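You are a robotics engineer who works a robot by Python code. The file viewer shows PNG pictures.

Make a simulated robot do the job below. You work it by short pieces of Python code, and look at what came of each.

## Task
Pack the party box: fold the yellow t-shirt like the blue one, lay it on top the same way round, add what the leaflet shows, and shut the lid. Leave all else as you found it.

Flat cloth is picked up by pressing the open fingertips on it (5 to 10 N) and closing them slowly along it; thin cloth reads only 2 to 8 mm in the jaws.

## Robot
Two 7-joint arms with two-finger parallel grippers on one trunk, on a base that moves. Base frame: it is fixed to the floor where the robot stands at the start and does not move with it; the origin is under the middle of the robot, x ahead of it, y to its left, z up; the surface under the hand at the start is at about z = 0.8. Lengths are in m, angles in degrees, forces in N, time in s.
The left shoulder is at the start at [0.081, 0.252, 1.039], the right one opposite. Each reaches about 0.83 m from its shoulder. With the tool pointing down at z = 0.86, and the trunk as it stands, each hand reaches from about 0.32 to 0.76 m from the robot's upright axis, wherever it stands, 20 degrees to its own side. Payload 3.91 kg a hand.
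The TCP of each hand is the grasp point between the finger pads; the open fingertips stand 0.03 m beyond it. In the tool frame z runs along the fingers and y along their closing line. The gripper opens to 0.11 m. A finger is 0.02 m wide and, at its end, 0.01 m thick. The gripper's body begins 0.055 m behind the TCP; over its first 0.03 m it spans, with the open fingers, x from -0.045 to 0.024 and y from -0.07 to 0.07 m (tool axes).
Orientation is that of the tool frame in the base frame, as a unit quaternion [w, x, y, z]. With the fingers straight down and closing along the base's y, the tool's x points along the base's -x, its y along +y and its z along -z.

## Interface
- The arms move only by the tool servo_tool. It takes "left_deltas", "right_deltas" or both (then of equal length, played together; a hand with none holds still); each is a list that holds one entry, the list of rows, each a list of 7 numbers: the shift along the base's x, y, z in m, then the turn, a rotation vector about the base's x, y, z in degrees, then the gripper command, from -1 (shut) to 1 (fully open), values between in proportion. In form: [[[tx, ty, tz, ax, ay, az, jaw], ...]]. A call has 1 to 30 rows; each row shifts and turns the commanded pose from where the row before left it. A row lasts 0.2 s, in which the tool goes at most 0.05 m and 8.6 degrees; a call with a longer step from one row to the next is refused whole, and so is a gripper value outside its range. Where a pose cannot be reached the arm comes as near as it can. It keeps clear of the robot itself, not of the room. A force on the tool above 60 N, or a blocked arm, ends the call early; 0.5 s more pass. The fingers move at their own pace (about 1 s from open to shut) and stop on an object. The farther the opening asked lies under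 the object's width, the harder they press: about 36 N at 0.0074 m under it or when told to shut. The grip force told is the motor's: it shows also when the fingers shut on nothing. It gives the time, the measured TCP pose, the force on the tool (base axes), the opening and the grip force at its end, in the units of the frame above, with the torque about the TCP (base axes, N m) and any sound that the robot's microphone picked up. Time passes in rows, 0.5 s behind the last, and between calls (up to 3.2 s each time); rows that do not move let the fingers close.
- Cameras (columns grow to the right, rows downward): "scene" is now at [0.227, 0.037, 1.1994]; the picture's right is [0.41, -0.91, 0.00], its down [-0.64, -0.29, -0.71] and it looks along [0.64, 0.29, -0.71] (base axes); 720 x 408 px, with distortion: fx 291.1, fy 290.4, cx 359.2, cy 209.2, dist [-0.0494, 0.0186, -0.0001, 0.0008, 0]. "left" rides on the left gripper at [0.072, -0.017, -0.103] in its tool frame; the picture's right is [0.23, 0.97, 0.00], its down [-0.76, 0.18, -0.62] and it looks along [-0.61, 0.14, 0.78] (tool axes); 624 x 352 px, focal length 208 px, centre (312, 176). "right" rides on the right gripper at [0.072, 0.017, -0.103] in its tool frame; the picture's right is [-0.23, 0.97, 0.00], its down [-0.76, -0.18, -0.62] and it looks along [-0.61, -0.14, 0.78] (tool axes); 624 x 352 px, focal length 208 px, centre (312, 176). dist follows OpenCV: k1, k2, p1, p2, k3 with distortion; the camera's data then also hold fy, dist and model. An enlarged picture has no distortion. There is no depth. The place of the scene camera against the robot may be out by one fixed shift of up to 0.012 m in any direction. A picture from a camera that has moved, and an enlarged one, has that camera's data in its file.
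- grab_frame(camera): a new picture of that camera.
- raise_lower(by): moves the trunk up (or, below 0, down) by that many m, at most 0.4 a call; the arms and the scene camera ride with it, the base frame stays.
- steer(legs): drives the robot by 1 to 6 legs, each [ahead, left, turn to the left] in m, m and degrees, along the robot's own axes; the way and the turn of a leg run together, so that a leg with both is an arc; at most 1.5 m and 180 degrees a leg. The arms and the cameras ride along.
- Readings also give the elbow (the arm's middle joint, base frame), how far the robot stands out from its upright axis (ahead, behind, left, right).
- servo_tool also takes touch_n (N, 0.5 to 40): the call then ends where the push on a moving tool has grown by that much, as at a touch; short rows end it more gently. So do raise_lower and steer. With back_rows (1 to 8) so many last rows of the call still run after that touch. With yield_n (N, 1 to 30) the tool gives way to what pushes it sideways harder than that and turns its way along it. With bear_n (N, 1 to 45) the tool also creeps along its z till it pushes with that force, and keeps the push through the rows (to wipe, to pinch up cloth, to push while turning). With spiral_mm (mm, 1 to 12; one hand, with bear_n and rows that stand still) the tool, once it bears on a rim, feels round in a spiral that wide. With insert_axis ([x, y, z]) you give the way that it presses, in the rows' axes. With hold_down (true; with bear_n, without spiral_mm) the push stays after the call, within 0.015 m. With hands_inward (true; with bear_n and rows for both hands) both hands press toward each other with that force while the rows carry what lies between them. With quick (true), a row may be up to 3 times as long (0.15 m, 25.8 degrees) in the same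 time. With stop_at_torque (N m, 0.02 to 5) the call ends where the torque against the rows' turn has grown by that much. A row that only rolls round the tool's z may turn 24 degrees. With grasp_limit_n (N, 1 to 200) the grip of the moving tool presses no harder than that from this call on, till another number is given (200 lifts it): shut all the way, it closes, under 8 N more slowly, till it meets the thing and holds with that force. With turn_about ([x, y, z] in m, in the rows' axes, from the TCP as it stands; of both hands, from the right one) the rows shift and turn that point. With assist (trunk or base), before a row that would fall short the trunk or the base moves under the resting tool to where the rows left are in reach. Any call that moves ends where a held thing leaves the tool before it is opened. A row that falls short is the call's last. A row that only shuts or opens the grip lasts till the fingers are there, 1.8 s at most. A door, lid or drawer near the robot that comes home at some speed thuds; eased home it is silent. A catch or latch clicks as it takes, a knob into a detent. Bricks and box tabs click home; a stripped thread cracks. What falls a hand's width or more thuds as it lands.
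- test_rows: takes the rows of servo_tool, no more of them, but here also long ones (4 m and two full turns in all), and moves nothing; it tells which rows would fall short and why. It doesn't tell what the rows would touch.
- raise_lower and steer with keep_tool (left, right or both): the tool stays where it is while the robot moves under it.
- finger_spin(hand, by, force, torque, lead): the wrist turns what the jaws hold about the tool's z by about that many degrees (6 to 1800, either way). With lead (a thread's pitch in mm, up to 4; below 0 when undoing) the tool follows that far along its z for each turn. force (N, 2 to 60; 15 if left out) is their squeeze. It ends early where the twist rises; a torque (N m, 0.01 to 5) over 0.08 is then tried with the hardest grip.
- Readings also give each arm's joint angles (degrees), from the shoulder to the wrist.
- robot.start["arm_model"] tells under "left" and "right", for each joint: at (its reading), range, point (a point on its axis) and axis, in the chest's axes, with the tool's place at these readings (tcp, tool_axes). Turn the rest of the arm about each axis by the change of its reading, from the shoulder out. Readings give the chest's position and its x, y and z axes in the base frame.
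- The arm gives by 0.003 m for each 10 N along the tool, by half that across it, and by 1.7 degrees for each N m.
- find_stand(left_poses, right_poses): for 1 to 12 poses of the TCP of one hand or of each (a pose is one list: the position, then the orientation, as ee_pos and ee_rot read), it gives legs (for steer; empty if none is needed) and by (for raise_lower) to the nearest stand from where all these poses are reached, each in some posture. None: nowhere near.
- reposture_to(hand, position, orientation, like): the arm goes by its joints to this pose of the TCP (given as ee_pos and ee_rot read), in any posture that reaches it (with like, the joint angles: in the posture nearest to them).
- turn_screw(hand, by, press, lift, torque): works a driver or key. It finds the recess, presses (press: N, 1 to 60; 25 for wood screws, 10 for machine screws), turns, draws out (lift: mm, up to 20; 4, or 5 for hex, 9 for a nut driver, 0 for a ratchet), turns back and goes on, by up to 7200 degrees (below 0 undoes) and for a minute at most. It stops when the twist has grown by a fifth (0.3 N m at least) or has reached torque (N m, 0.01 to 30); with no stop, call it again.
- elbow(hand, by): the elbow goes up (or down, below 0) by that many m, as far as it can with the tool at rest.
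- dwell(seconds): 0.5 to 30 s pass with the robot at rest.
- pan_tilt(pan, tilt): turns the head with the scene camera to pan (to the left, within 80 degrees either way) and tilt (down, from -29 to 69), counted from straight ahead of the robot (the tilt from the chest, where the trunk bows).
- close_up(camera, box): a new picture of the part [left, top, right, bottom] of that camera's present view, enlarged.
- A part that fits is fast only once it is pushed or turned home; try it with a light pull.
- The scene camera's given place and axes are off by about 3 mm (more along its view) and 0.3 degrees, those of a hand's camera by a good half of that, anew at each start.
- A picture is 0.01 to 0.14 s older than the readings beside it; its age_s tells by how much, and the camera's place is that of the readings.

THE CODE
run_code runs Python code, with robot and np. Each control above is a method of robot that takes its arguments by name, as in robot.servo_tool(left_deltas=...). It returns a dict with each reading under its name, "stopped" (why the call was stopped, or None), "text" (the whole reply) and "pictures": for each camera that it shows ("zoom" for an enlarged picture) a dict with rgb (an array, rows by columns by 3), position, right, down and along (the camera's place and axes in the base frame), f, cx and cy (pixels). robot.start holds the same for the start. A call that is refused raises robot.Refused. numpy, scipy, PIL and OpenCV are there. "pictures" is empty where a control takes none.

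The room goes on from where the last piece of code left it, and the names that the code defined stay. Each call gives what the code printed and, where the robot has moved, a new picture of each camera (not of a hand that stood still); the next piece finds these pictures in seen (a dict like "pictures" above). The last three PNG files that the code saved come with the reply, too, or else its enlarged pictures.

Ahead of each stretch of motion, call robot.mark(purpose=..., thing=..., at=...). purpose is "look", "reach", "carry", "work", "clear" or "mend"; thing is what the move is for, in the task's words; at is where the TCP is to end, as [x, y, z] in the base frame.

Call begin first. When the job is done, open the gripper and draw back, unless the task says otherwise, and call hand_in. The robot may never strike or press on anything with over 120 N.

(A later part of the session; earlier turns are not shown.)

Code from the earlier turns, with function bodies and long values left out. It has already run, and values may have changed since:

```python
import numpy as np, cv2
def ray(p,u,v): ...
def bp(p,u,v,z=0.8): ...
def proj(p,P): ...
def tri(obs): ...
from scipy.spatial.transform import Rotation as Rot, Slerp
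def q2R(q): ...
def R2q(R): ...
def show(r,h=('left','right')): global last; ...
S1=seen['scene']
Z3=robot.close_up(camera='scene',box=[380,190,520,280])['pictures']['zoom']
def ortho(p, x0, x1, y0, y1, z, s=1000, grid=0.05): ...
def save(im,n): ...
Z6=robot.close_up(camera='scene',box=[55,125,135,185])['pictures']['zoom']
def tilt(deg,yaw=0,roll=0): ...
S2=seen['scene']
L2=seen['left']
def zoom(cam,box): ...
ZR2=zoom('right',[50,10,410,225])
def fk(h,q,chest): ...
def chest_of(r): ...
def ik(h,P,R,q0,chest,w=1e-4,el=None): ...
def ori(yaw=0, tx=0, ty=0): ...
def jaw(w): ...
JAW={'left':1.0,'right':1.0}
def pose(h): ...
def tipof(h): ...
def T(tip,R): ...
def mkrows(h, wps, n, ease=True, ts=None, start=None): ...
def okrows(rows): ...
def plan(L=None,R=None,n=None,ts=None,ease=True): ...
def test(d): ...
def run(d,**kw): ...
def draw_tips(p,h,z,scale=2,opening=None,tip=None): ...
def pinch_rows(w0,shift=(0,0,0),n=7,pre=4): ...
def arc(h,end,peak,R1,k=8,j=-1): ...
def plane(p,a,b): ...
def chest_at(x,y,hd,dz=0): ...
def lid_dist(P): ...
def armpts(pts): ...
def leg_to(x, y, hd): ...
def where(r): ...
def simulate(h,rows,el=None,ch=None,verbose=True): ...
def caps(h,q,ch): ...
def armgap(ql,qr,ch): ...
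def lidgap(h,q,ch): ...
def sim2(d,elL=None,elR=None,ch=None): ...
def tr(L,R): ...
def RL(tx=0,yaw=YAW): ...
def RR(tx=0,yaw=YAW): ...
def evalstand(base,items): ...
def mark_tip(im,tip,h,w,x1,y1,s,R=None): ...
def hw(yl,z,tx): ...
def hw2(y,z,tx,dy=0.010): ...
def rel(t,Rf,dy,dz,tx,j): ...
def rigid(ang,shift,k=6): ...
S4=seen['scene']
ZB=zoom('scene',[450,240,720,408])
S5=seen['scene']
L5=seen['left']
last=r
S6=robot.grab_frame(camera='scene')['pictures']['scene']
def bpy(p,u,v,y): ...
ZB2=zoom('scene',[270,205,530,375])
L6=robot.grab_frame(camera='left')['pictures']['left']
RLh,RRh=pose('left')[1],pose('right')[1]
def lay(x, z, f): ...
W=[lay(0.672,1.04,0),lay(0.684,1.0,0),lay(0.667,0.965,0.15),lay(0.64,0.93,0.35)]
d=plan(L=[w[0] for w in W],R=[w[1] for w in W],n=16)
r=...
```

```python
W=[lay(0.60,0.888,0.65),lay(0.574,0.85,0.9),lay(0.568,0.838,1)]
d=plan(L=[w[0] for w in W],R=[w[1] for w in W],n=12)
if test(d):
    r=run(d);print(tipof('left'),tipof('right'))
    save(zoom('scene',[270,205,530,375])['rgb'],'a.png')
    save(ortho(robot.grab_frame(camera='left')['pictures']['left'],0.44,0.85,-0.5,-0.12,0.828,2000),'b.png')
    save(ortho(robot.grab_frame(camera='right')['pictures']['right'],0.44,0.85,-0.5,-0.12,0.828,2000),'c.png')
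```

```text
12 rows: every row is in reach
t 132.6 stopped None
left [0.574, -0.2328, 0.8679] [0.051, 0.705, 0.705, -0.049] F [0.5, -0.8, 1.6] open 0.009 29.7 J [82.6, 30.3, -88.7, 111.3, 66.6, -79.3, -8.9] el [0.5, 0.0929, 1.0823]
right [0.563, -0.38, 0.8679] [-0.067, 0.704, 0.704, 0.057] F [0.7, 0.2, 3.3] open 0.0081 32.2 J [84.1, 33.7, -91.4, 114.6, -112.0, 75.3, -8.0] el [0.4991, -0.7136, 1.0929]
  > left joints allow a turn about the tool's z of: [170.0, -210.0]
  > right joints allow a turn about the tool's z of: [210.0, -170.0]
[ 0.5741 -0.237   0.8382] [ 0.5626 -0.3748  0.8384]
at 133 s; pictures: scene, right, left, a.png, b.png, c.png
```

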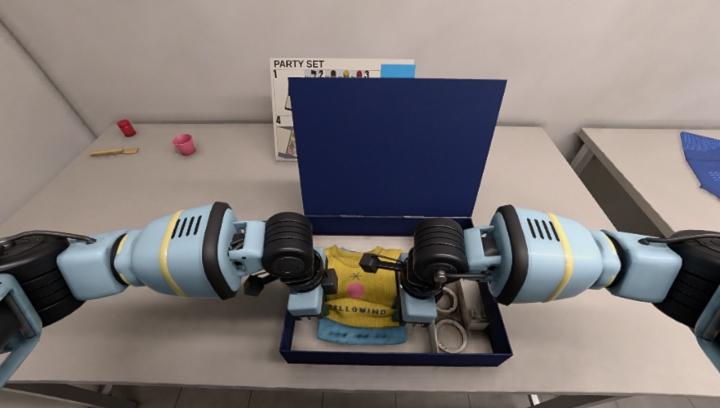

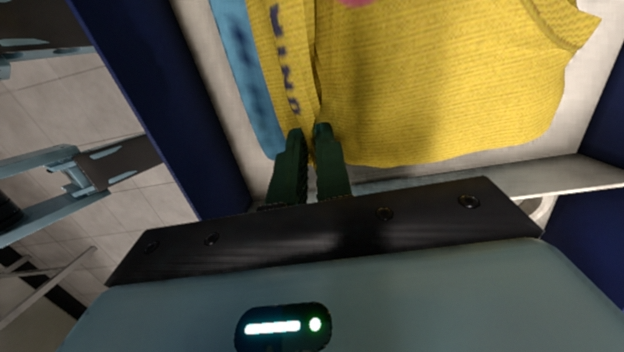

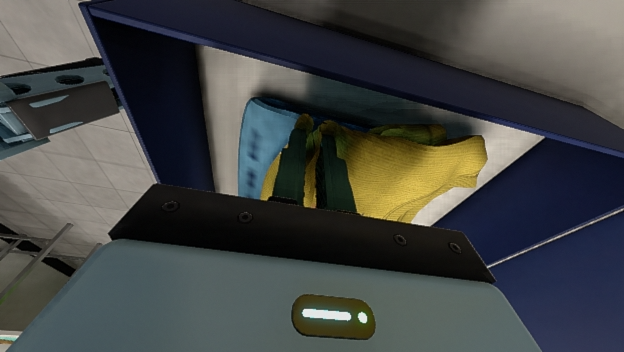

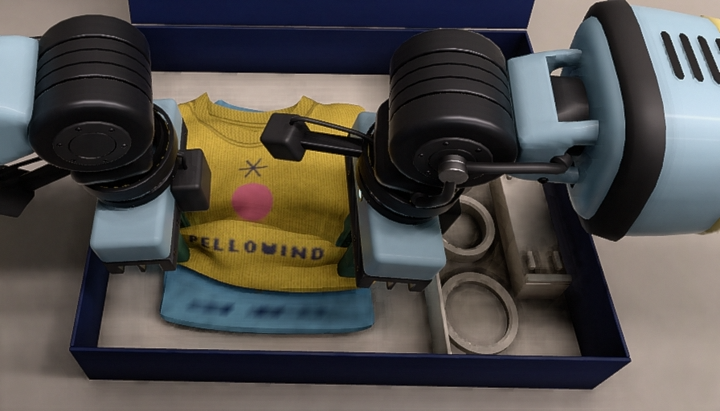

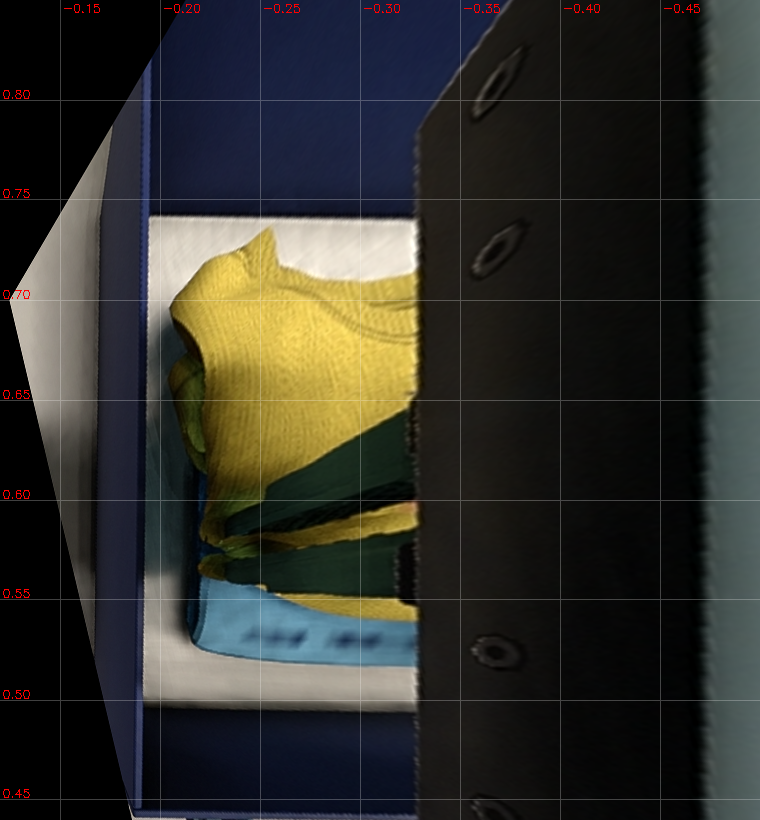

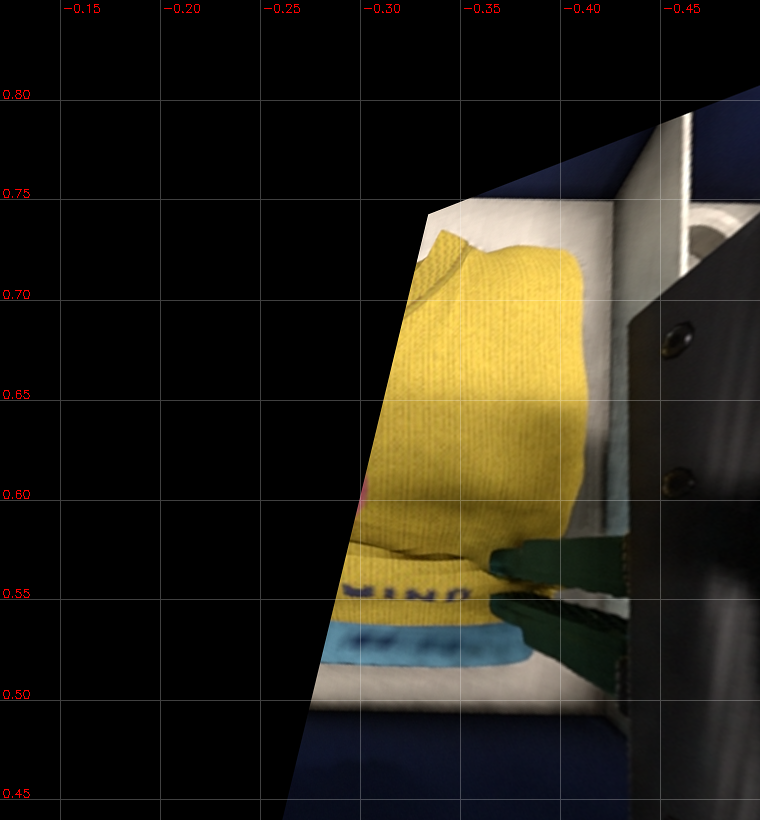

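```python
def bright(a,g=0.55): return (255*(a/255.)**g).astype(np.uint8)
save(bright(zoom('left',[290,90,510,214])['rgb']),'a.png')
save(bright(zoom('left',[350,105,470,173])['rgb']),'b.png')
```

```text
at 134 s; pictures: a.png, b.png
```

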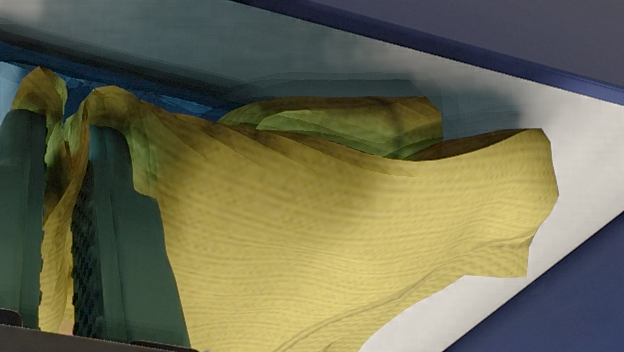

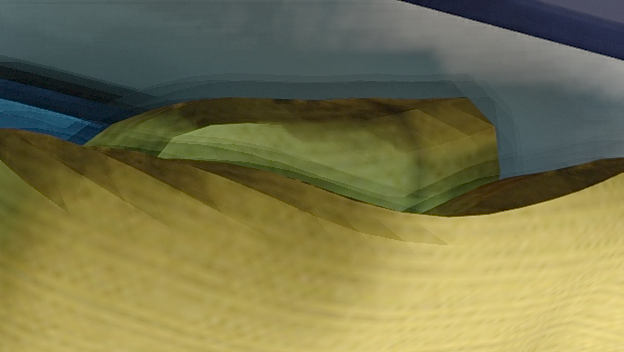

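```python
robot.mark(purpose='clear',thing='yellow t-shirt',at=[0.54,-0.42,0.98])
n=7
rl=[[-0.027/n,0,0,0,0,0,jaw(0.009+0.053*i/n)] for i in range(1,n+1)]+[[0,0,0,0,0,0,jaw(0.062)]]
rr=[[-0.021/n,0,0.0001,0,0,0,jaw(0.008+0.042*i/n)] for i in range(1,n+1)]+[[0,0,0,0,0,0,jaw(0.05)]]
r=run(dict(left_deltas=[rl],right_deltas=[rr]))
pl,pr=pose('left')[0],pose('right')[0]
d=plan(L=[(pl+[0,0,0.04],RLh,JAW['left']),(pl+[0,0.015,0.08],ori(-80),JAW['left']),([0.55,-0.13,0.99],ori(-70),JAW['left'])],R=[(pr+[0,0,0.04],RRh,JAW['right']),(pr+[0,-0.015,0.08],ori(-85),JAW['right']),([0.55,-0.47,0.99],ori(-80),JAW['right'])],n=9)
if test(d): r=run(d)
ZB3=zoom('scene',[270,205,530,375]);save(ZB3['rgb'],'a.png')
save(ortho(ZB3,0.44,0.85,-0.62,-0.12,0.835,2000),'b.png')
```

```text
t 136.2 stopped None
left [0.5479, -0.2312, 0.8656] [0.049, 0.706, 0.705, -0.05] F [-0.4, 0.3, 0.4] open 0.062 0.1 J [82.2, 31.3, -90.5, 116.2, 65.0, -79.3, -4.7] el [0.4971, 0.0998, 1.0835]
right [0.5428, -0.38, 0.8689] [-0.064, 0.705, 0.703, 0.058] F [-0.1, -0.1, 0.3] open 0.05 0.1 J [83.2, 34.5, -92.0, 118.8, -114.2, 76.1, -4.3] el [0.4949, -0.7157, 1.09]
  > left joints allow a turn about the tool's z of: [180.0, -200.0]
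  > right joints allow a turn about the tool's z of: [200.0, -180.0]
9 rows: every row is in reach
t 138.5 stopped None
left [0.5494, -0.131, 0.9913] [0.001, 0.572, 0.82, 0.001] F [0.3, -0.1, 0.0] open 0.0626 0.1 J [93.7, 45.3, -80.1, 128.4, 81.8, -95.9, 11.8] el [0.4744, 0.1693, 1.1553]
right [0.5482, -0.4678, 0.9896] [0.0, 0.643, 0.766, -0.002] F [0.6, 0.4, 0.1] open 0.05 0.1 J [98.6, 45.7, -86.1, 128.4, -96.6, 92.0, -17.5] el [0.4777, -0.7683, 1.1753]
  > left joints allow a turn about the tool's z of: [180.0, -160.0]
  > right joints allow a turn about the tool's z of: [190.0, -150.0]
at 138 s; pictures: scene, right, left, a.png, b.png
```

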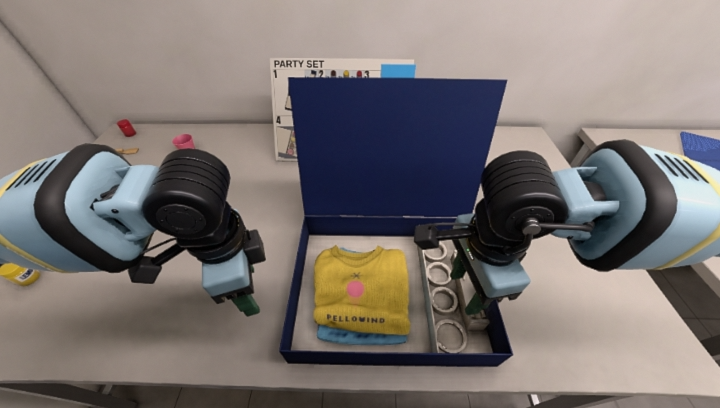

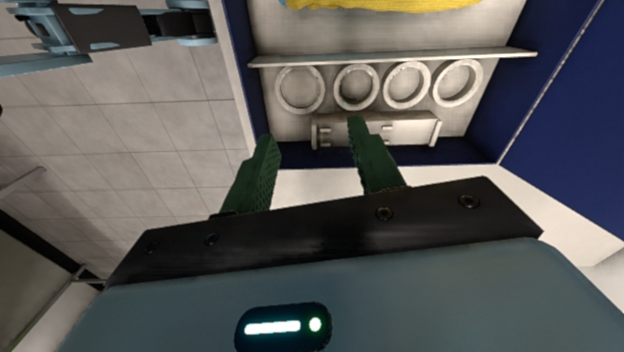

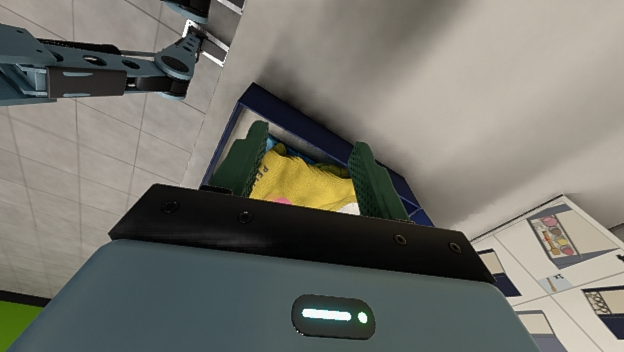

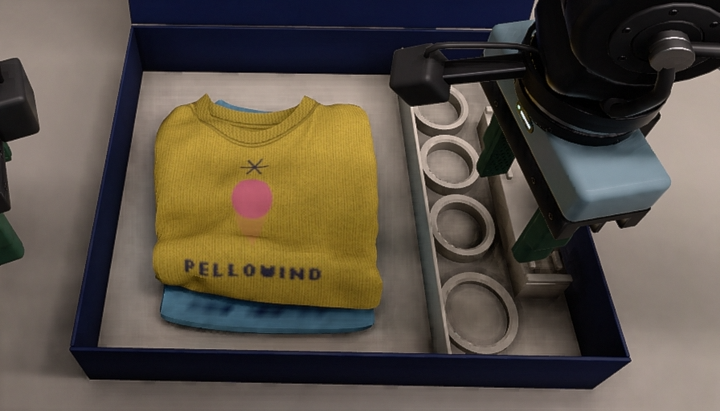

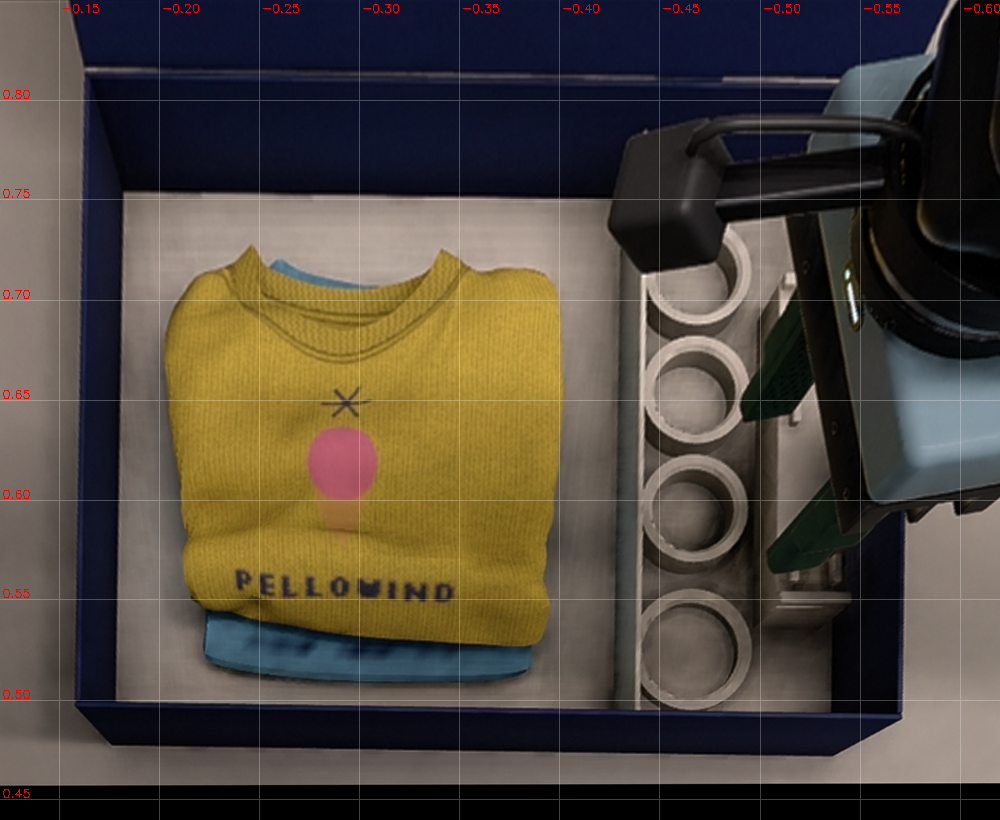

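```python
ZL=zoom('left',[240,125,380,215]);save(bright(ZL['rgb'],0.7),'a.png')
ZR=zoom('right',[230,0,560,190]);save(ZR['rgb'],'b.png')
ZS=zoom('scene',[305,280,420,350]);save(bright(ZS['rgb'],0.7),'c.png')
print(ZL['rgb'].shape,ZR['rgb'].shape,ZS['rgb'].shape)
```

```text
(352, 624, 3) (352, 624, 3) (411, 720, 3)
at 138 s; pictures: a.png, b.png, c.png
```

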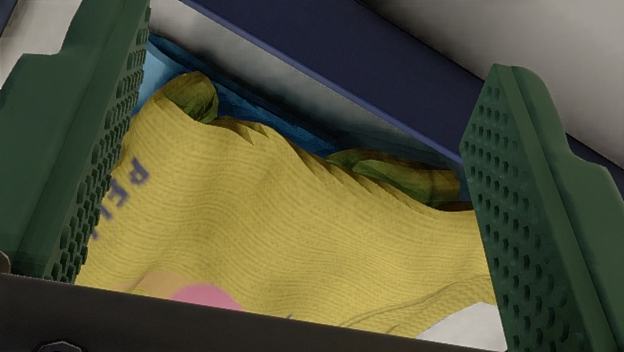

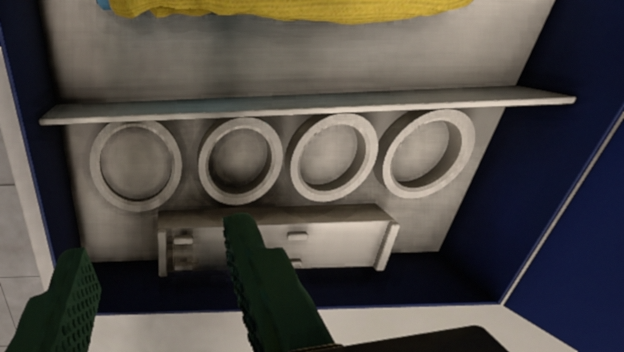

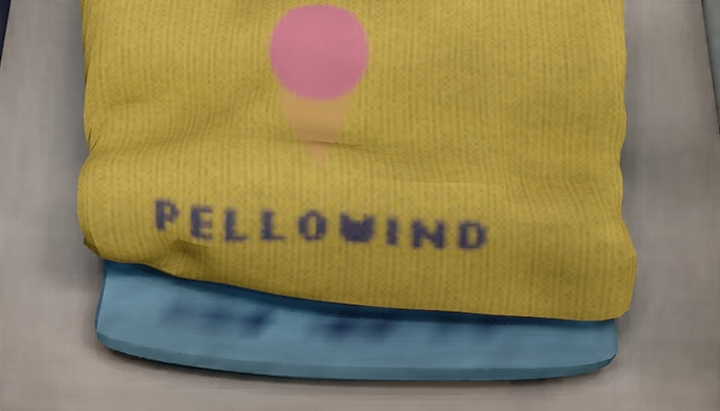

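```python
print('P',tri([(ZL,139,172),(ZS,166,217)]))
print('E',tri([(ZL,119,194),(ZS,202,222)]))
print('scoop left edge',tri([(ZL,200,285),(ZS,270,52)]))
print('corner',tri([(ZL,197,73),(ZS,95,255)]))
# sockets: ring-top centres in ZR and ZB2
def ell(p,pts,z):
    Q=np.array([bp(p,u,v,z)[:2] for u,v in pts]);A=np.c_[2*Q,np.ones(len(Q))];s=np.linalg.lstsq(A,(Q**2).sum(1),rcond=None)[0];return s[:2],np.sqrt(s[2]+s[:2]@s[:2])
for n,a,b in (('cup',(135.5,165),(479,313.5)),('s1',(241,161),(463,227.5)),('s2',(333,157),(450.5,161.5)),('s3',(428,153),(440,105.5))):
    print(n,tri([(ZR,*a),(ZB2,*b)]))
ZRs=ZR
print('div top near',tri([(ZR,40,121),(ZB2,445,354)])[0],'div far',tri([(ZR,576,99),(ZB2,403,49)]))
print('rest near bar',tri([(ZR,162,232),(ZB2,528,277)]),tri([(ZR,163,276),(ZB2,572,278)]))
print('rest far bar',tri([(ZR,395,224),(ZB2,487,108)]),tri([(ZR,379,269),(ZB2,523,108)]))
print('far right corner',tri([(ZR,502,303),(ZB2,527,30)]))
```

```text
P (array([ 0.5479, -0.2457,  0.8669]), [0.0014095516798235694, 0.0014095516798235217])
E (array([ 0.5458, -0.2571,  0.8687]), [0.0014906905848614338, 0.001490690584861442])
scoop left edge (array([ 0.593 , -0.2761,  0.877 ]), [0.003152663853832893, 0.0031526638538329605])
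corner (array([ 0.5513, -0.2198,  0.8302]), [0.0028820222987313406, 0.002882022298731489])
cup (array([ 0.5317, -0.4748,  0.8107]), [0.0007134283919647503, 0.0007134283919648783])
s1 (array([ 0.6069, -0.4782,  0.8033]), [0.0007180768594679971, 0.0007180768594680526])
s2 (array([ 0.6724, -0.4793,  0.8027]), [0.0006985417132854211, 0.0006985417132856581])
s3 (array([ 0.8039, -0.5108,  0.7018]), [9.84509958562978e-05, 9.845099585635821e-05])
div top near [ 0.487 -0.432  0.863] div far (array([ 0.7502, -0.435 ,  0.8782]), [0.002909930435374993, 0.002909930435374989])
rest near bar (array([ 0.5481, -0.5088,  0.8458]), [0.001669499533106438, 0.0016694995331065238]) (array([ 0.5468, -0.5418,  0.8486]), [0.0020335109932530203, 0.002033510993252893])
rest far bar (array([ 0.6907, -0.5016,  0.8682]), [0.0016701375048771949, 0.001670137504877069]) (array([ 0.6893, -0.5325,  0.8701]), [0.001485426272282232, 0.001485426272282358])
far right corner (array([ 0.7526, -0.5425,  0.9013]), [0.000749105003107122, 0.000749105003107102])
at 138 s; pictures: none, as the robot has not moved
```

```python
robot.mark(purpose='work',thing='yellow t-shirt',at=[0.56,-0.245,0.865])
j=jaw(0.038)
d=plan(L=[(T([0.569,-0.235,0.90],RLh),RLh,j),(T([0.571,-0.243,0.846],RLh),RLh,j)],R=[(T([0.557,-0.38,0.90],RRh),RRh,j),(T([0.558,-0.370,0.846],RRh),RRh,j)],n=11,ts=[0.65,1])
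sim2(d,elL=1.12,elR=1.12)
if test(d):
    r=run(d);print(tipof('left'),tipof('right'))
    save(bright(zoom('left',[220,70,480,214])['rgb'],0.7),'a.png');save(bright(zoom('right',[180,20,480,200])['rgb'],0.8),'b.png')
```

```text
gap [0.169 0.15  0.124 0.094 0.068 0.051 0.042 0.035 0.031 0.03  0.03 ] 
lid 0.153 0.163 elY 0.156 err 0.0 [ 91.  29. -97. 112.  71. -73.  -5.] [  91.   33.  -98.  116. -109.   71.   -5.]
11 rows: every row is in reach
t 141.1 stopped None
left [0.572, -0.2381, 0.8761] [0.049, 0.706, 0.705, -0.049] F [0.0, -0.1, -0.3] open 0.0384 0.1 J [83.2, 29.4, -88.2, 112.0, 67.2, -80.5, -7.5] el [0.5043, 0.0888, 1.0836]
right [0.557, -0.377, 0.8762] [-0.071, 0.704, 0.704, 0.057] F [-0.7, -0.7, 1.5] open 0.0381 0.0 J [85.0, 33.7, -91.3, 115.9, -111.1, 75.7, -6.9] el [0.4984, -0.712, 1.0939]
  > left joints allow a turn about the tool's z of: [170.0, -200.0]
  > right joints allow a turn about the tool's z of: [200.0, -170.0]
[ 0.572  -0.2422  0.8464] [ 0.5564 -0.3716  0.8467]
at 141 s; pictures: scene, right, left, a.png, b.png
```

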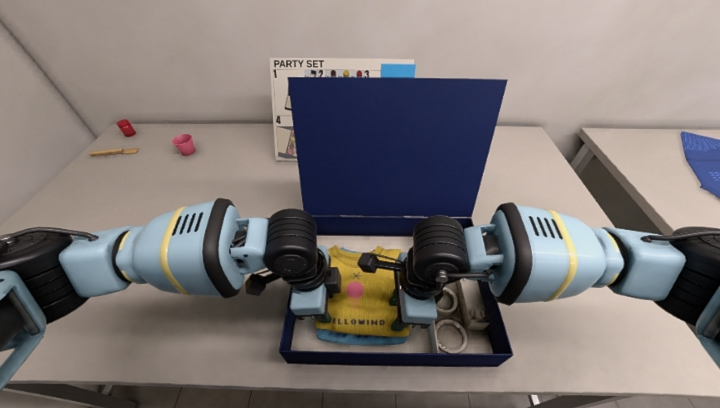

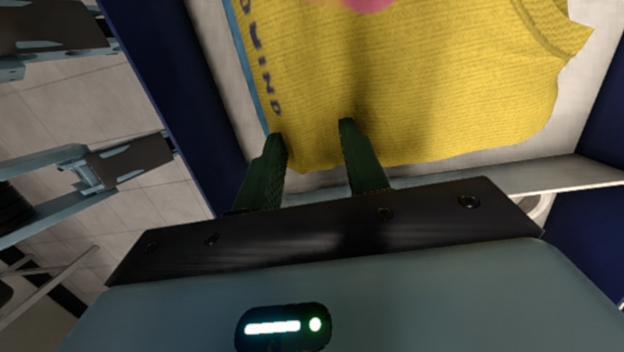

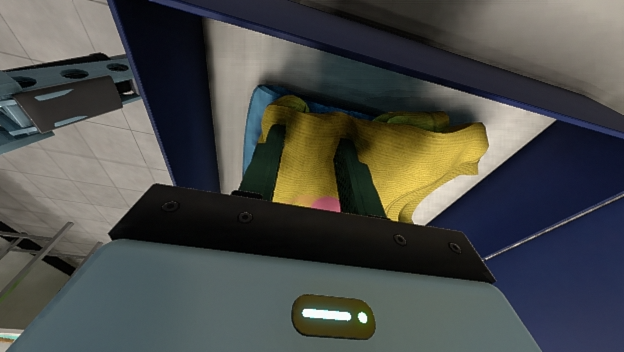

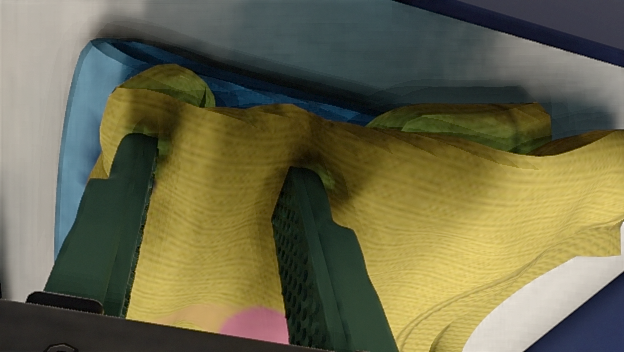

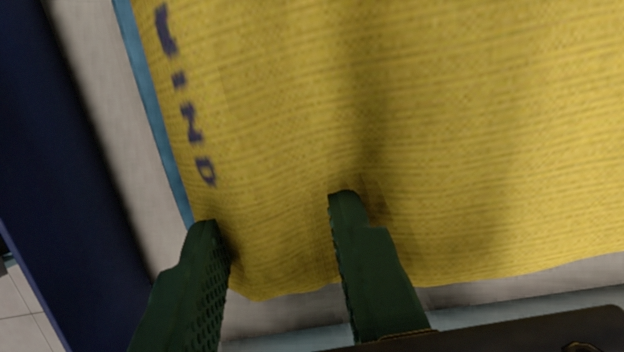

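```python
def spr(w0,w1,n=5,pre=3):
    return [[0,0,0,0,0,0,jaw(w0)]]*pre+[[-(w1-w0)/2/n,0,0,0,0,0,jaw(w0+(w1-w0)*i/n)] for i in range(1,n+1)]+[[0,0,0,0,0,0,jaw(w1)]]
r=run(dict(left_deltas=[spr(0.038,0.062)],right_deltas=[spr(0.038,0.054)]),bear_n=4)
print(tipof('left'),tipof('right'))
save(bright(zoom('left',[220,70,480,214])['rgb'],0.7),'c.png')
robot.mark(purpose='clear',thing='yellow t-shirt',at=[0.55,-0.47,0.99])
pl,pr=pose('left')[0],pose('right')[0]
d=plan(L=[(pl+[0,0,0.045],RLh,JAW['left']),(pl+[0,0.015,0.085],ori(-80),JAW['left']),([0.57,-0.13,0.99],ori(-70),jaw(0.07))],R=[(pr+[0,0,0.045],RRh,JAW['right']),(pr+[0,-0.015,0.085],ori(-85),JAW['right']),([0.57,-0.47,0.99],ori(-80),jaw(0.07))],n=9)
if test(d): r=run(d)
ZB3=zoom('scene',[270,205,530,375]);save(ZB3['rgb'],'a.png')
save(ortho(ZB3,0.44,0.85,-0.62,-0.12,0.84,2000),'b.png')
```

```text
t 143.4 stopped None
left [0.5597, -0.2381, 0.8676] [0.05, 0.707, 0.704, -0.05] F [0.3, 0.7, 1.5] open 0.0621 0.2 J [82.0, 29.6, -89.0, 113.6, 65.4, -80.2, -6.3] el [0.503, 0.0906, 1.0746]
right [0.5485, -0.3757, 0.8667] [-0.069, 0.704, 0.704, 0.06] F [1.2, 0.0, 0.9] open 0.054 0.4 J [83.8, 33.7, -92.0, 116.8, -113.1, 75.2, -5.8] el [0.4976, -0.7127, 1.0891]
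  > left joints allow a turn about the tool's z of: [170.0, -200.0]
  > right joints allow a turn about the tool's z of: [210.0, -170.0]
[ 0.5597 -0.2423  0.8379] [ 0.5481 -0.3702  0.8372]
9 rows: every row is in reach
t 145.7 stopped None
left [0.5696, -0.13, 0.9902] [0.001, 0.573, 0.82, 0.002] F [0.4, -0.1, 0.8] open 0.0699 0.1 J [93.1, 44.1, -78.9, 124.2, 81.4, -96.6, 8.7] el [0.479, 0.1628, 1.1465]
right [0.572, -0.4699, 0.9903] [0.0, 0.644, 0.765, -0.001] F [-0.1, 0.9, -0.2] open 0.07 0.0 J [98.2, 44.9, -84.9, 123.9, -96.7, 92.4, -21.1] el [0.4869, -0.7646, 1.1684]
  > left joints allow a turn about the tool's z of: [180.0, -160.0]
  > right joints allow a turn about the tool's z of: [190.0, -150.0]
at 146 s; pictures: scene, right, left, c.png, a.png, b.png
```

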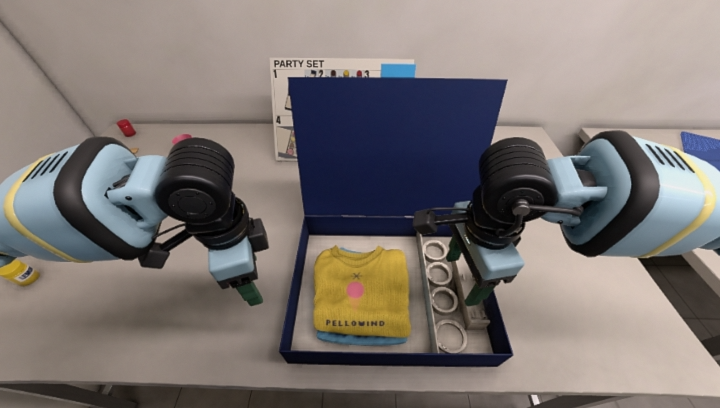

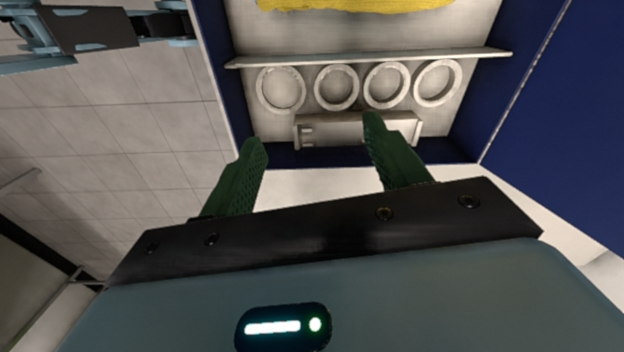

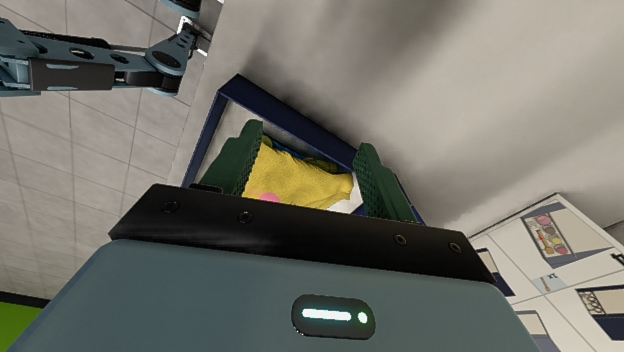

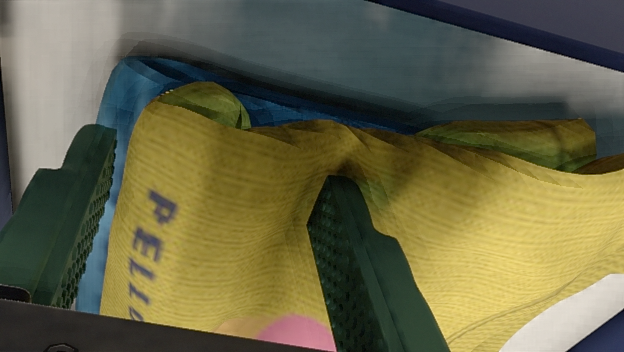

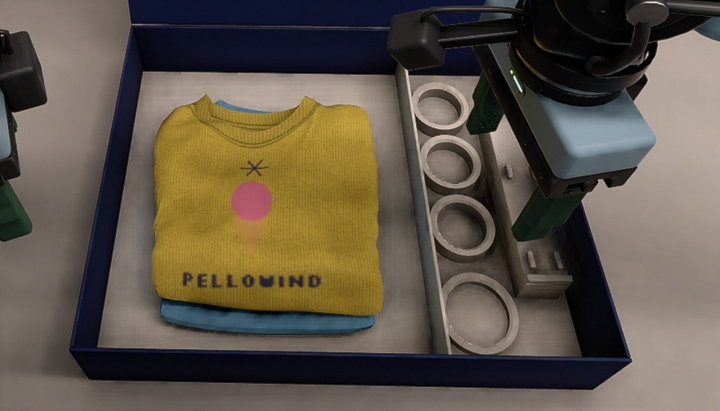

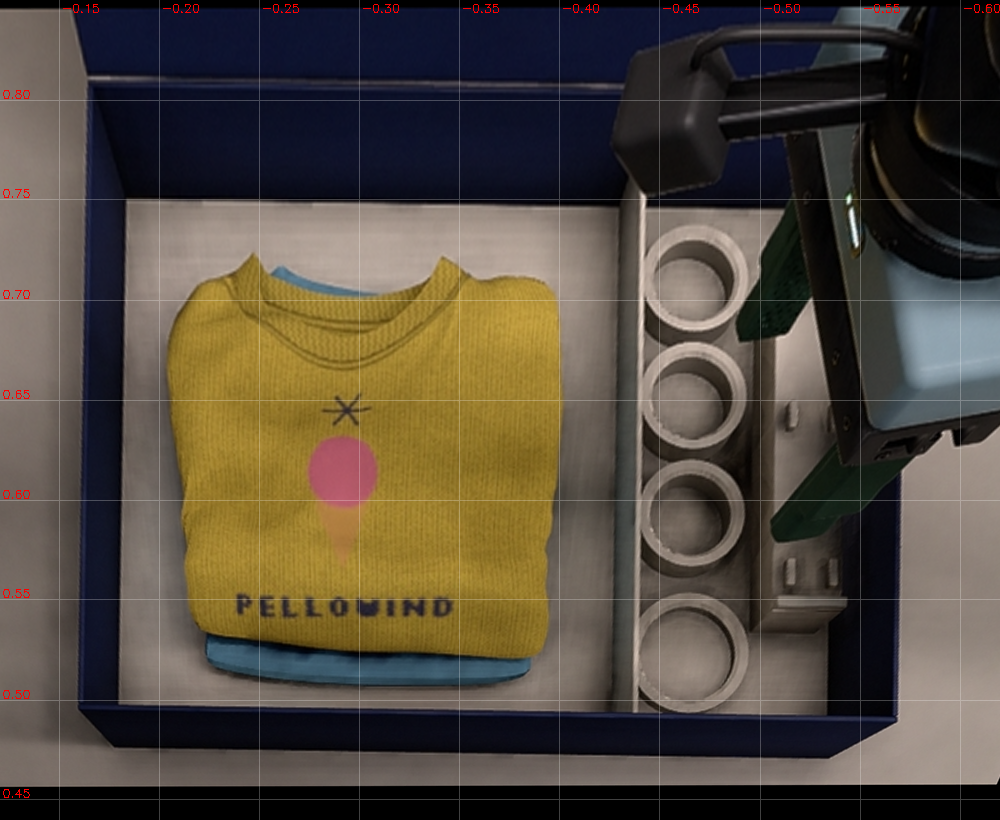

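```python
ZR3=zoom('right',[215,30,525,204])
a=ortho(ZR3,0.48,0.78,-0.57,-0.41,0.825,3000,0.01);b=ortho(ZB2,0.48,0.78,-0.57,-0.41,0.825,3000,0.01)
save(np.hstack([a,b]),'a.png')
a=ortho(ZRs,0.48,0.78,-0.57,-0.41,0.85,3000,0.01);b=ortho(ZB2,0.48,0.78,-0.57,-0.41,0.85,3000,0.01)
save(np.hstack([a,b]),'b.png')
print(ZR3['position'],ZRs['position'],ZB2['position'],L6['position'])
def bpx(p,u,v,x):
    o,d=ray(p,u,v); return o+d*(x-o[0])/d[0]
print('lemon top',tri([(S2,124,257),(L2,299,181)]),'brown top',tri([(S2,74,237),(L2,350,204)]))
print('red top',tri([(S2,211,94),(Z6,393,96),(S6,123,122)]),'cup top',tri([(S2,292,110),(S1,183,143),(S6,183,139)]))
```

```text
[ 0.5753 -0.3966  1.0938] [ 0.5525 -0.3955  1.093 ] [ 0.3454 -0.3003  1.3801] [ 0.6209 -0.1408  1.1867]
lemon top (array([0.6607, 0.4599, 0.84  ]), [0.001740735140235537, 0.0017407351402356469]) brown top (array([0.696 , 0.5654, 0.8405]), [0.0004786987267011993, 0.0004786987267009683])
red top (array([1.2445, 0.5409, 0.8424]), [0.0007095718056762033, 0.0009825527515140333, 0.0009964626378331863]) cup top (array([1.1409, 0.2795, 0.8403]), [0.0015030386612316033, 0.0015908385305160254, 0.0016240055207908798])
at 146 s; pictures: a.png, b.png
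```

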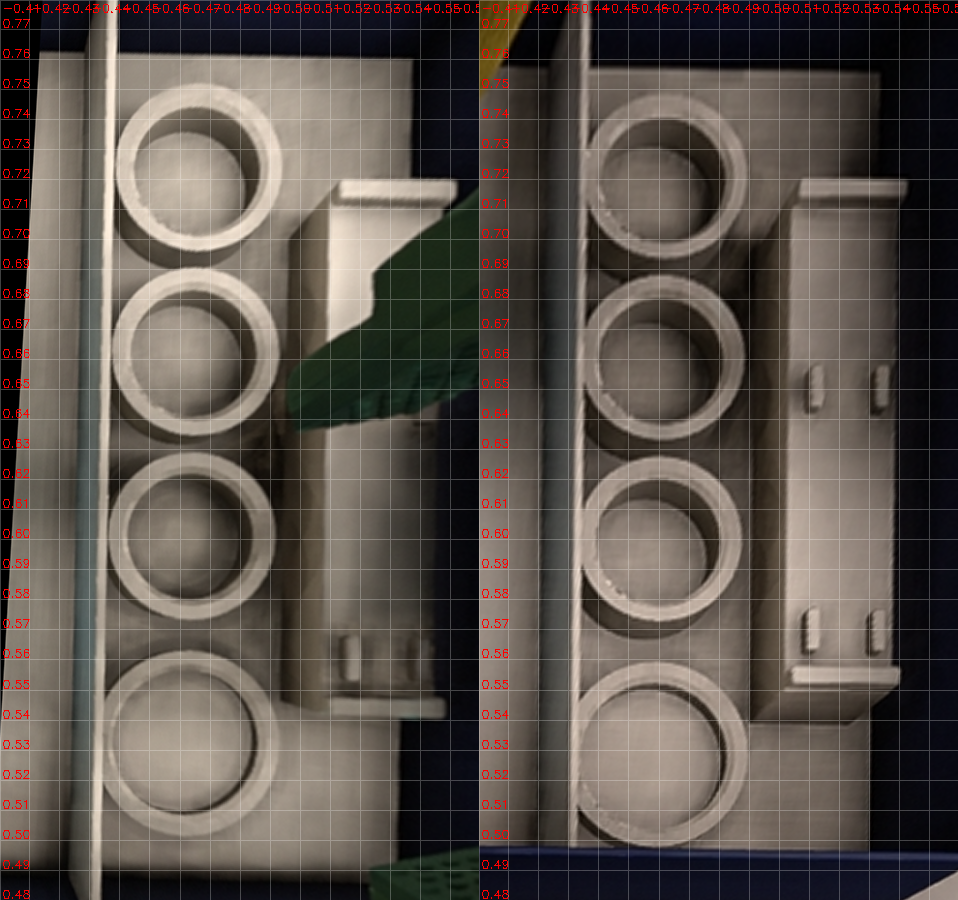

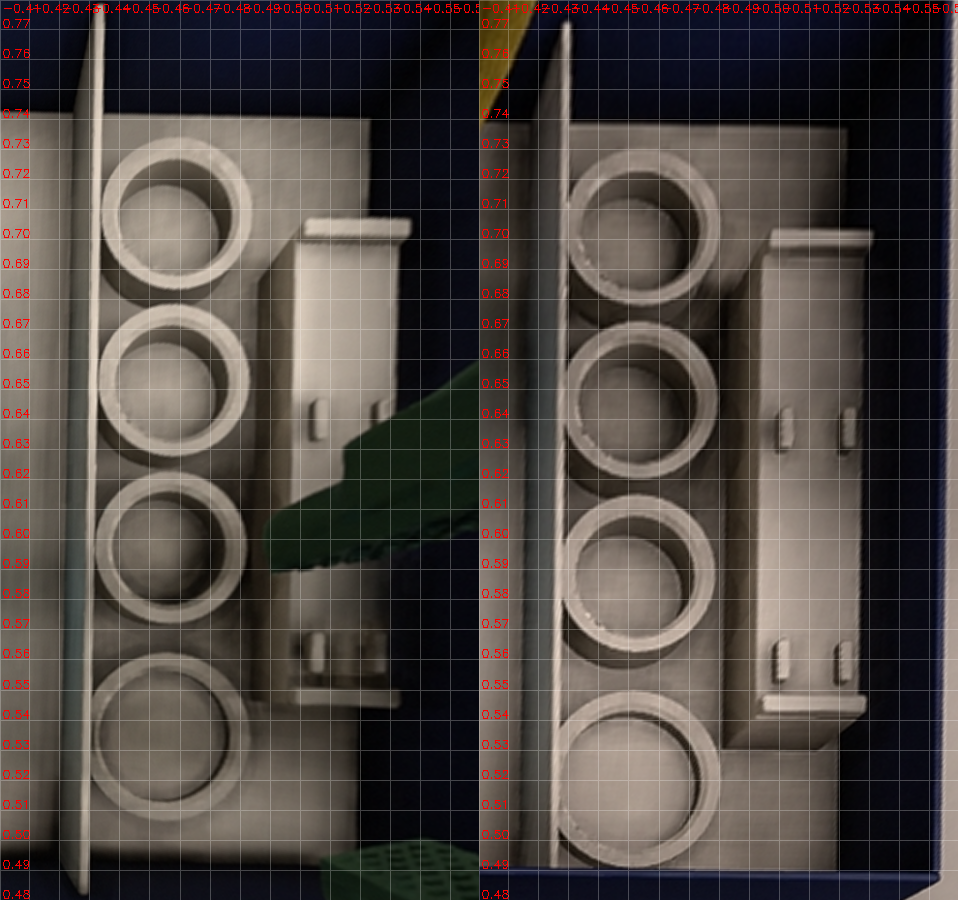

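```python
import re
def stand_of(o):
    if o.get('legs') is None: return None
    x,y,h=last['robot x, y, heading']
    for a,b,t in o['legs']:
        v=Rot.from_euler('z',h,degrees=True).apply([a,b,0]);x+=v[0];y+=v[1];h+=t
    return (round(x,3),round(y,3),round(h,1),o['by'])
for name,h,P in (('red','left',[1.235,0.535,0.84]),('spoon','left',[1.11,0.55,0.81]),('cup','left',[1.13,0.28,0.84]),('cup','right',[1.13,0.28,0.84])):
    for t in (0,15,25,35,45):
        Ro=tilt(t);tcp=np.array(P)-Ro.apply([0,0,0.02])
        o=robot.find_stand(**{h+'_poses':[list(map(float,tcp))+list(map(float,R2q(Ro)))]});print(name,h,t,stand_of(o))
q=np.array([125,0,-95,2,95,-85,0.]);P,Tm,pp=fk('left',q,chest_at(0,0,0));print(np.linalg.norm(pp[5]-pp[1]),pp[1])
```

```text
red left 0 None
red left 15 None
red left 25 None
red left 35 (np.float64(0.341), np.float64(0.301), -30.1, -0.1)
red left 45 (np.float64(0.341), np.float64(0.301), -30.1, -0.1)
spoon left 0 (np.float64(0.341), np.float64(0.301), -30.1, -0.1)
spoon left 15 (np.float64(0.341), np.float64(0.301), -30.1, -0.1)
spoon left 25 (np.float64(0.341), np.float64(0.301), -30.1, -0.1)
spoon left 35 (np.float64(0.416), np.float64(0.226), -0.1, -0.1)
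spoon left 45 (np.float64(0.416), np.float64(0.151), -0.1, -0.1)
cup left 0 (np.float64(0.341), np.float64(0.076), -30.1, -0.1)
cup left 15 (np.float64(0.341), np.float64(0.076), -30.1, -0.1)
cup left 25 (np.float64(0.341), np.float64(0.076), -30.1, -0.1)
cup left 35 (np.float64(0.341), np.float64(0.001), -30.1, -0.1)
cup left 45 (np.float64(0.416), np.float64(0.001), -0.1, -0.1)
cup right 0 None
cup right 15 (np.float64(0.341), np.float64(0.301), 29.9, -0.1)
cup right 25 (np.float64(0.341), np.float64(0.301), 29.9, -0.1)
cup right 35 (np.float64(0.341), np.float64(0.301), 29.9, -0.1)
cup right 45 (np.float64(0.341), np.float64(0.301), 29.9, -0.1)
0.6409326886741645 [0.0825 0.252  1.0394]
at 146 s; pictures: scene
```

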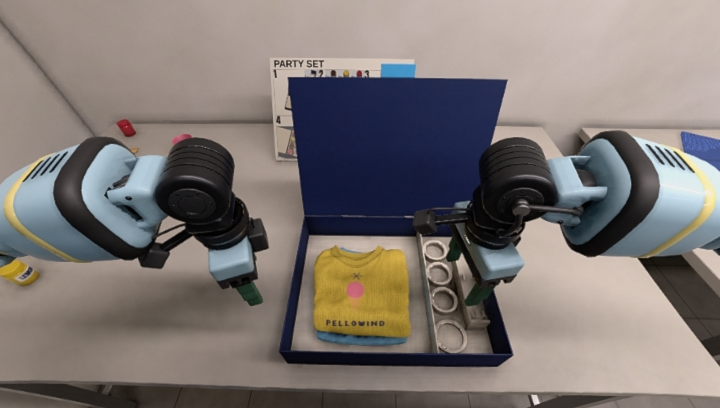

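```python
def chest_at(x,y,hd,z=1.0505):
    f=(z-1.0505)/(1.217-1.0505);Rz=Rot.from_euler('z',hd,degrees=True).as_matrix()
    return np.array([x,y,0])+Rz@np.array([0.0658+(0.0187-0.0658)*f,0,z]),Rz@Rot.from_euler('y',33.6+(17.9-33.6)*f,degrees=True).as_matrix()
def wallgap(q,ch):
    a,ra=caps('left',q,ch);dx=np.maximum(0.21-a[:,0],0);dy=0.78-a[:,1]
    return (np.where(dx>0,np.hypot(dx,np.maximum(dy,0)),dy)-ra).min()
print(last['chest position'],last['robot x, y, heading'])
for p in (L2,):
    P_,R_=np.array([0.5068,0.4445,1.0114]),q2R([0.0,-0.005,1.0,0.0])
    for u,v in ((152,184),(458,232),(110,238),(495,280)):
        o,dd=ray(p,u,v);o=R_.inv().apply(o-P_);dd=R_.inv().apply(dd);print(o+dd*(0.024-o[0])/dd[0])
for z in (1.217,1.117):
  for base in ((0.25,0.2,25),(0.28,0.2,20),(0.22,0.22,20),(0.25,0.25,12),(0.2,0.25,15),(0.25,0.15,30)):
    ch=chest_at(*base,z)
    ql,e1,_,pl=ik('left',np.array([0.696,0.565,0.86]),ori(-70+base[2]),np.array(last['left_joint angles']),ch,el=z-0.1)
    qr,e2,_,pr=ik('right',np.array([0.657,0.455,0.86]),ori(-80+base[2]),np.array(last['right_joint angles']),ch,el=z-0.1)
    print(z,base,ql.round(0),round(e1,3),qr.round(0),round(e2,3),'wall %.3f'%wallgap(ql,ch),'carry wall %.3f'%wallgap(np.array(last['left_joint angles']),ch),'carry lid %.3f'%lidgap('right',np.array(last['right_joint angles']),ch))
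```

```text
[0.2088, -0.3012, 1.2167] [0.1901, -0.2986, -0.1]
[ 0.024  -0.0524 -0.0576]
[ 0.024   0.0494 -0.0574]
[ 0.024  -0.051  -0.0757]
[ 0.024   0.0514 -0.0742]
1.217 (0.25, 0.2, 25) [ 90.  23. -89.  71.  76. -79. -20.] 0.0 [  92.   -1.  -96.   69. -104.   79.  -28.] 0.0 wall 0.051 carry wall -0.027 carry lid 0.080
1.217 (0.28, 0.2, 20) [ 88.  36. -88.  87.  74. -79. -18.] 0.0 [  91.   -8.  -97.   67. -104.   79.  -22.] 0.0 wall 0.014 carry wall -0.019 carry lid 0.064
1.217 (0.22, 0.22, 20) [ 90.  24. -88.  70.  76. -79. -23.] 0.0 [  91.   -4.  -95.   62. -103.   79.  -32.] 0.0 wall 0.040 carry wall -0.039 carry lid 0.126
1.217 (0.25, 0.25, 12) [ 88.  39. -88.  91.  74. -79. -17.] 0.0 [  91.   -9.  -97.   66. -104.   79.  -22.] 0.0 wall -0.026 carry wall -0.048 carry lid 0.141
1.217 (0.2, 0.25, 15) [ 90.  27. -88.  72.  76. -79. -23.] 0.0 [  91.   -6.  -95.   59. -103.   79.  -33.] 0.0 wall 0.017 carry wall -0.057 carry lid 0.173
1.217 (0.25, 0.15, 30) [ 91.  16. -87.  57.  77. -79. -28.] 0.0 [  91.   -4.  -94.   60. -103.   79.  -35.] 0.0 wall 0.116 carry wall 0.020 carry lid 0.055
1.117 (0.25, 0.2, 25) [ 99.  27. -73.  86.  73. -97. -14.] 0.0 [ 101.    2.  -80.   83. -107.   97.  -22.] 0.0 wall 0.019 carry wall -0.032 carry lid 0.050
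1.117 (0.28, 0.2, 20) [ 97.  40. -72. 100.  75. -97. -13.] 0.0 [ 101.   -5.  -81.   81. -108.   97.  -16.] 0.0 wall -0.011 carry wall -0.023 carry lid 0.026
1.117 (0.22, 0.22, 20) [ 99.  29. -72.  85.  73. -97. -17.] 0.0 [ 101.   -1.  -79.   77. -108.   97.  -25.] 0.0 wall 0.008 carry wall -0.043 carry lid 0.089
1.117 (0.25, 0.25, 12) [ 96.  43. -71. 104.  76. -97. -12.] 0.0 [ 101.   -6.  -81.   80. -108.   97.  -16.] 0.0 wall -0.048 carry wall -0.050 carry lid 0.100
1.117 (0.2, 0.25, 15) [ 99.  31. -72.  87.  74. -97. -18.] 0.0 [ 101.   -3.  -79.   75. -109.   97.  -26.] 0.0 wall -0.013 carry wall -0.060 carry lid 0.134
1.117 (0.25, 0.15, 30) [100.  22. -72.  75.  72. -97. -21.] 0.0 [ 102.    0.  -78.   76. -108.   97.  -27.] 0.0 wall 0.075 carry wall 0.013 carry lid 0.029
at 146 s; pictures: none, as the robot has not moved
```

```python
def arcpath(leg,n=10):
    x0,y0,h0=last['robot x, y, heading'];out=[]
    for s in np.linspace(0,1,n+1):
        a=np.radians(leg[2]*s);d=np.array(leg[:2])*s
        if abs(a)>1e-4: d=np.array([[np.sin(a),-(1-np.cos(a))],[1-np.cos(a),np.sin(a)]])/a@d
        v=Rot.from_euler('z',h0,degrees=True).apply([*d,0]);out.append((x0+v[0],y0+v[1],h0+leg[2]*s))
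    return out
def checkleg(leg,ql=None,qr=None):
    ql=last['left_joint angles'] if ql is None else ql;qr=last['right_joint angles'] if qr is None else qr
    G=[]
    for b in arcpath(leg):
        ch=chest_at(*b,last['chest position'][2]);G.append((wallgap(ql,ch),lidgap('left',ql,ch),lidgap('right',qr,ch),b[0]))
    G=np.array(G);print('leg',np.round(leg,3),'wall %.3f lid %.3f %.3f max x %.3f'%(G[:,0].min(),G[:,1].min(),G[:,2].min(),G[:,3].max()));return G[:,:3].min()
d=plan(L=[([0.655,-0.165,0.99],ori(-115),jaw(0.06))],R=[([0.64,-0.385,0.99],ori(-120),jaw(0.06))],n=8)
sim2(d)
if test(d):
    robot.mark(purpose='reach',thing='lemon jar and fudge jar',at=[0.657,0.455,0.86])
    r=run(d)
    leg=leg_to(0.23,0.15,28)
    if checkleg(leg)>0.03:
        r=robot.steer(legs=[leg]);show(r);where(r)
```

```text
gap [0.182 0.175 0.164 0.149 0.127 0.105 0.088 0.079 0.072] 
lid 0.098 0.115 elY 0.16 err 0.0 [ 94.  33. -78. 103.  80. -97. -47.] [100.  27. -85. 103. -97.  93.  16.]
9 rows: every row is in reach
t 147.9 stopped None
left [0.6552, -0.1659, 0.9903] [-0.004, 0.844, 0.536, 0.001] F [0.2, -0.7, -0.8] open 0.06 0.1 J [96.3, 32.9, -80.6, 102.9, 81.2, -95.6, -46.4] el [0.5155, 0.1073, 1.1583]
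right [0.6391, -0.3842, 0.9881] [0.0, 0.865, 0.501, -0.004] F [-0.4, 0.3, -1.1] open 0.0602 0.0 J [99.0, 26.3, -84.6, 102.7, -97.2, 93.5, 15.7] el [0.5386, -0.6711, 1.1651]
  > left joints allow a turn about the tool's z of: [120.0, -220.0]
  > right joints allow a turn about the tool's z of: [160.0, -180.0]
leg [ 0.148  0.43  28.1  ] wall 0.051 lid 0.096 0.065 max x 0.241
t 152.0 stopped None
left [0.5708, 0.4902, 0.9886] [-0.004, 0.685, 0.729, 0.0] F [-1.0, -0.7, 0.9] open 0.06 0.0 J [96.3, 32.9, -80.5, 103.0, 81.2, -95.6, -46.2] el [0.3173, 0.6635, 1.1577]
right [0.66, 0.2905, 0.9879] [0.002, 0.714, 0.7, -0.004] F [1.0, 0.0, -0.1] open 0.0602 0.0 J [99.0, 26.4, -84.6, 102.7, -97.2, 93.5, 15.6] el [0.7078, -0.0149, 1.164]
base [0.2264, 0.1464, 28.8] out [0.528, 0.28, 0.476, 0.434] chest [0.2425, 0.1574, 1.2179] [0.8344, 0.4578, -0.3069] [-0.466, 0.048]
at 152 s; pictures: scene, right, left
```

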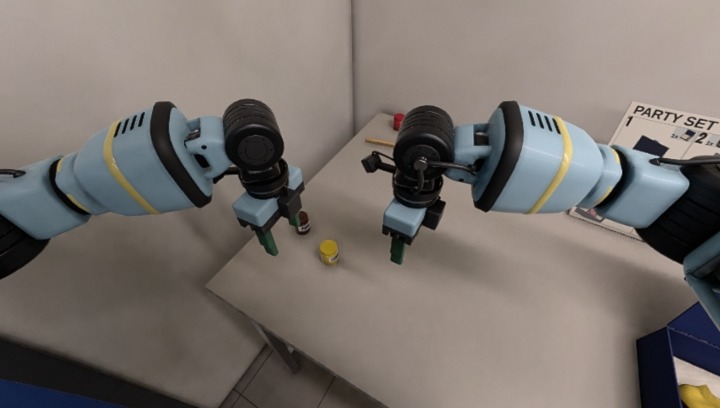

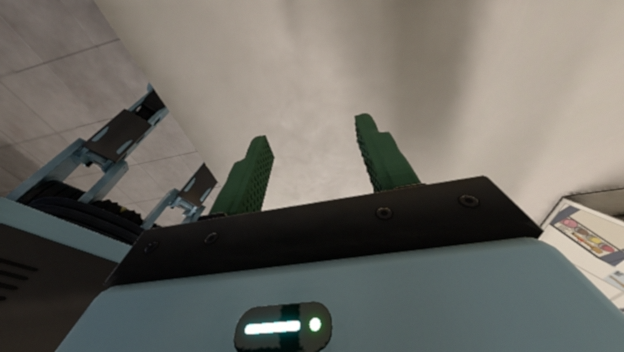

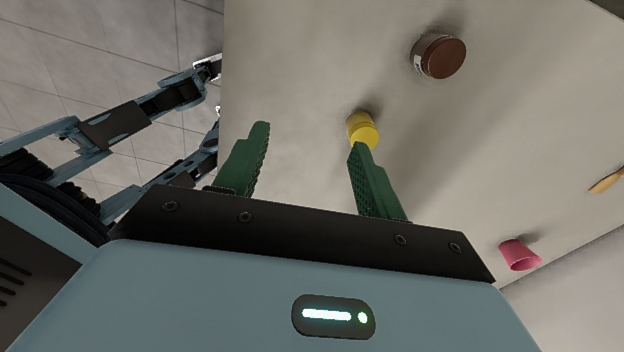

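```python
ZJ=zoom('scene',[285,205,355,275]);ZK=zoom('left',[330,20,490,160])
save(ZJ['rgb'],'a.png');save(ZK['rgb'],'b.png');print(ZJ['rgb'].shape,ZK['rgb'].shape)
```

```text
(411, 720, 3) (352, 624, 3)
at 152 s; pictures: a.png, b.png
```

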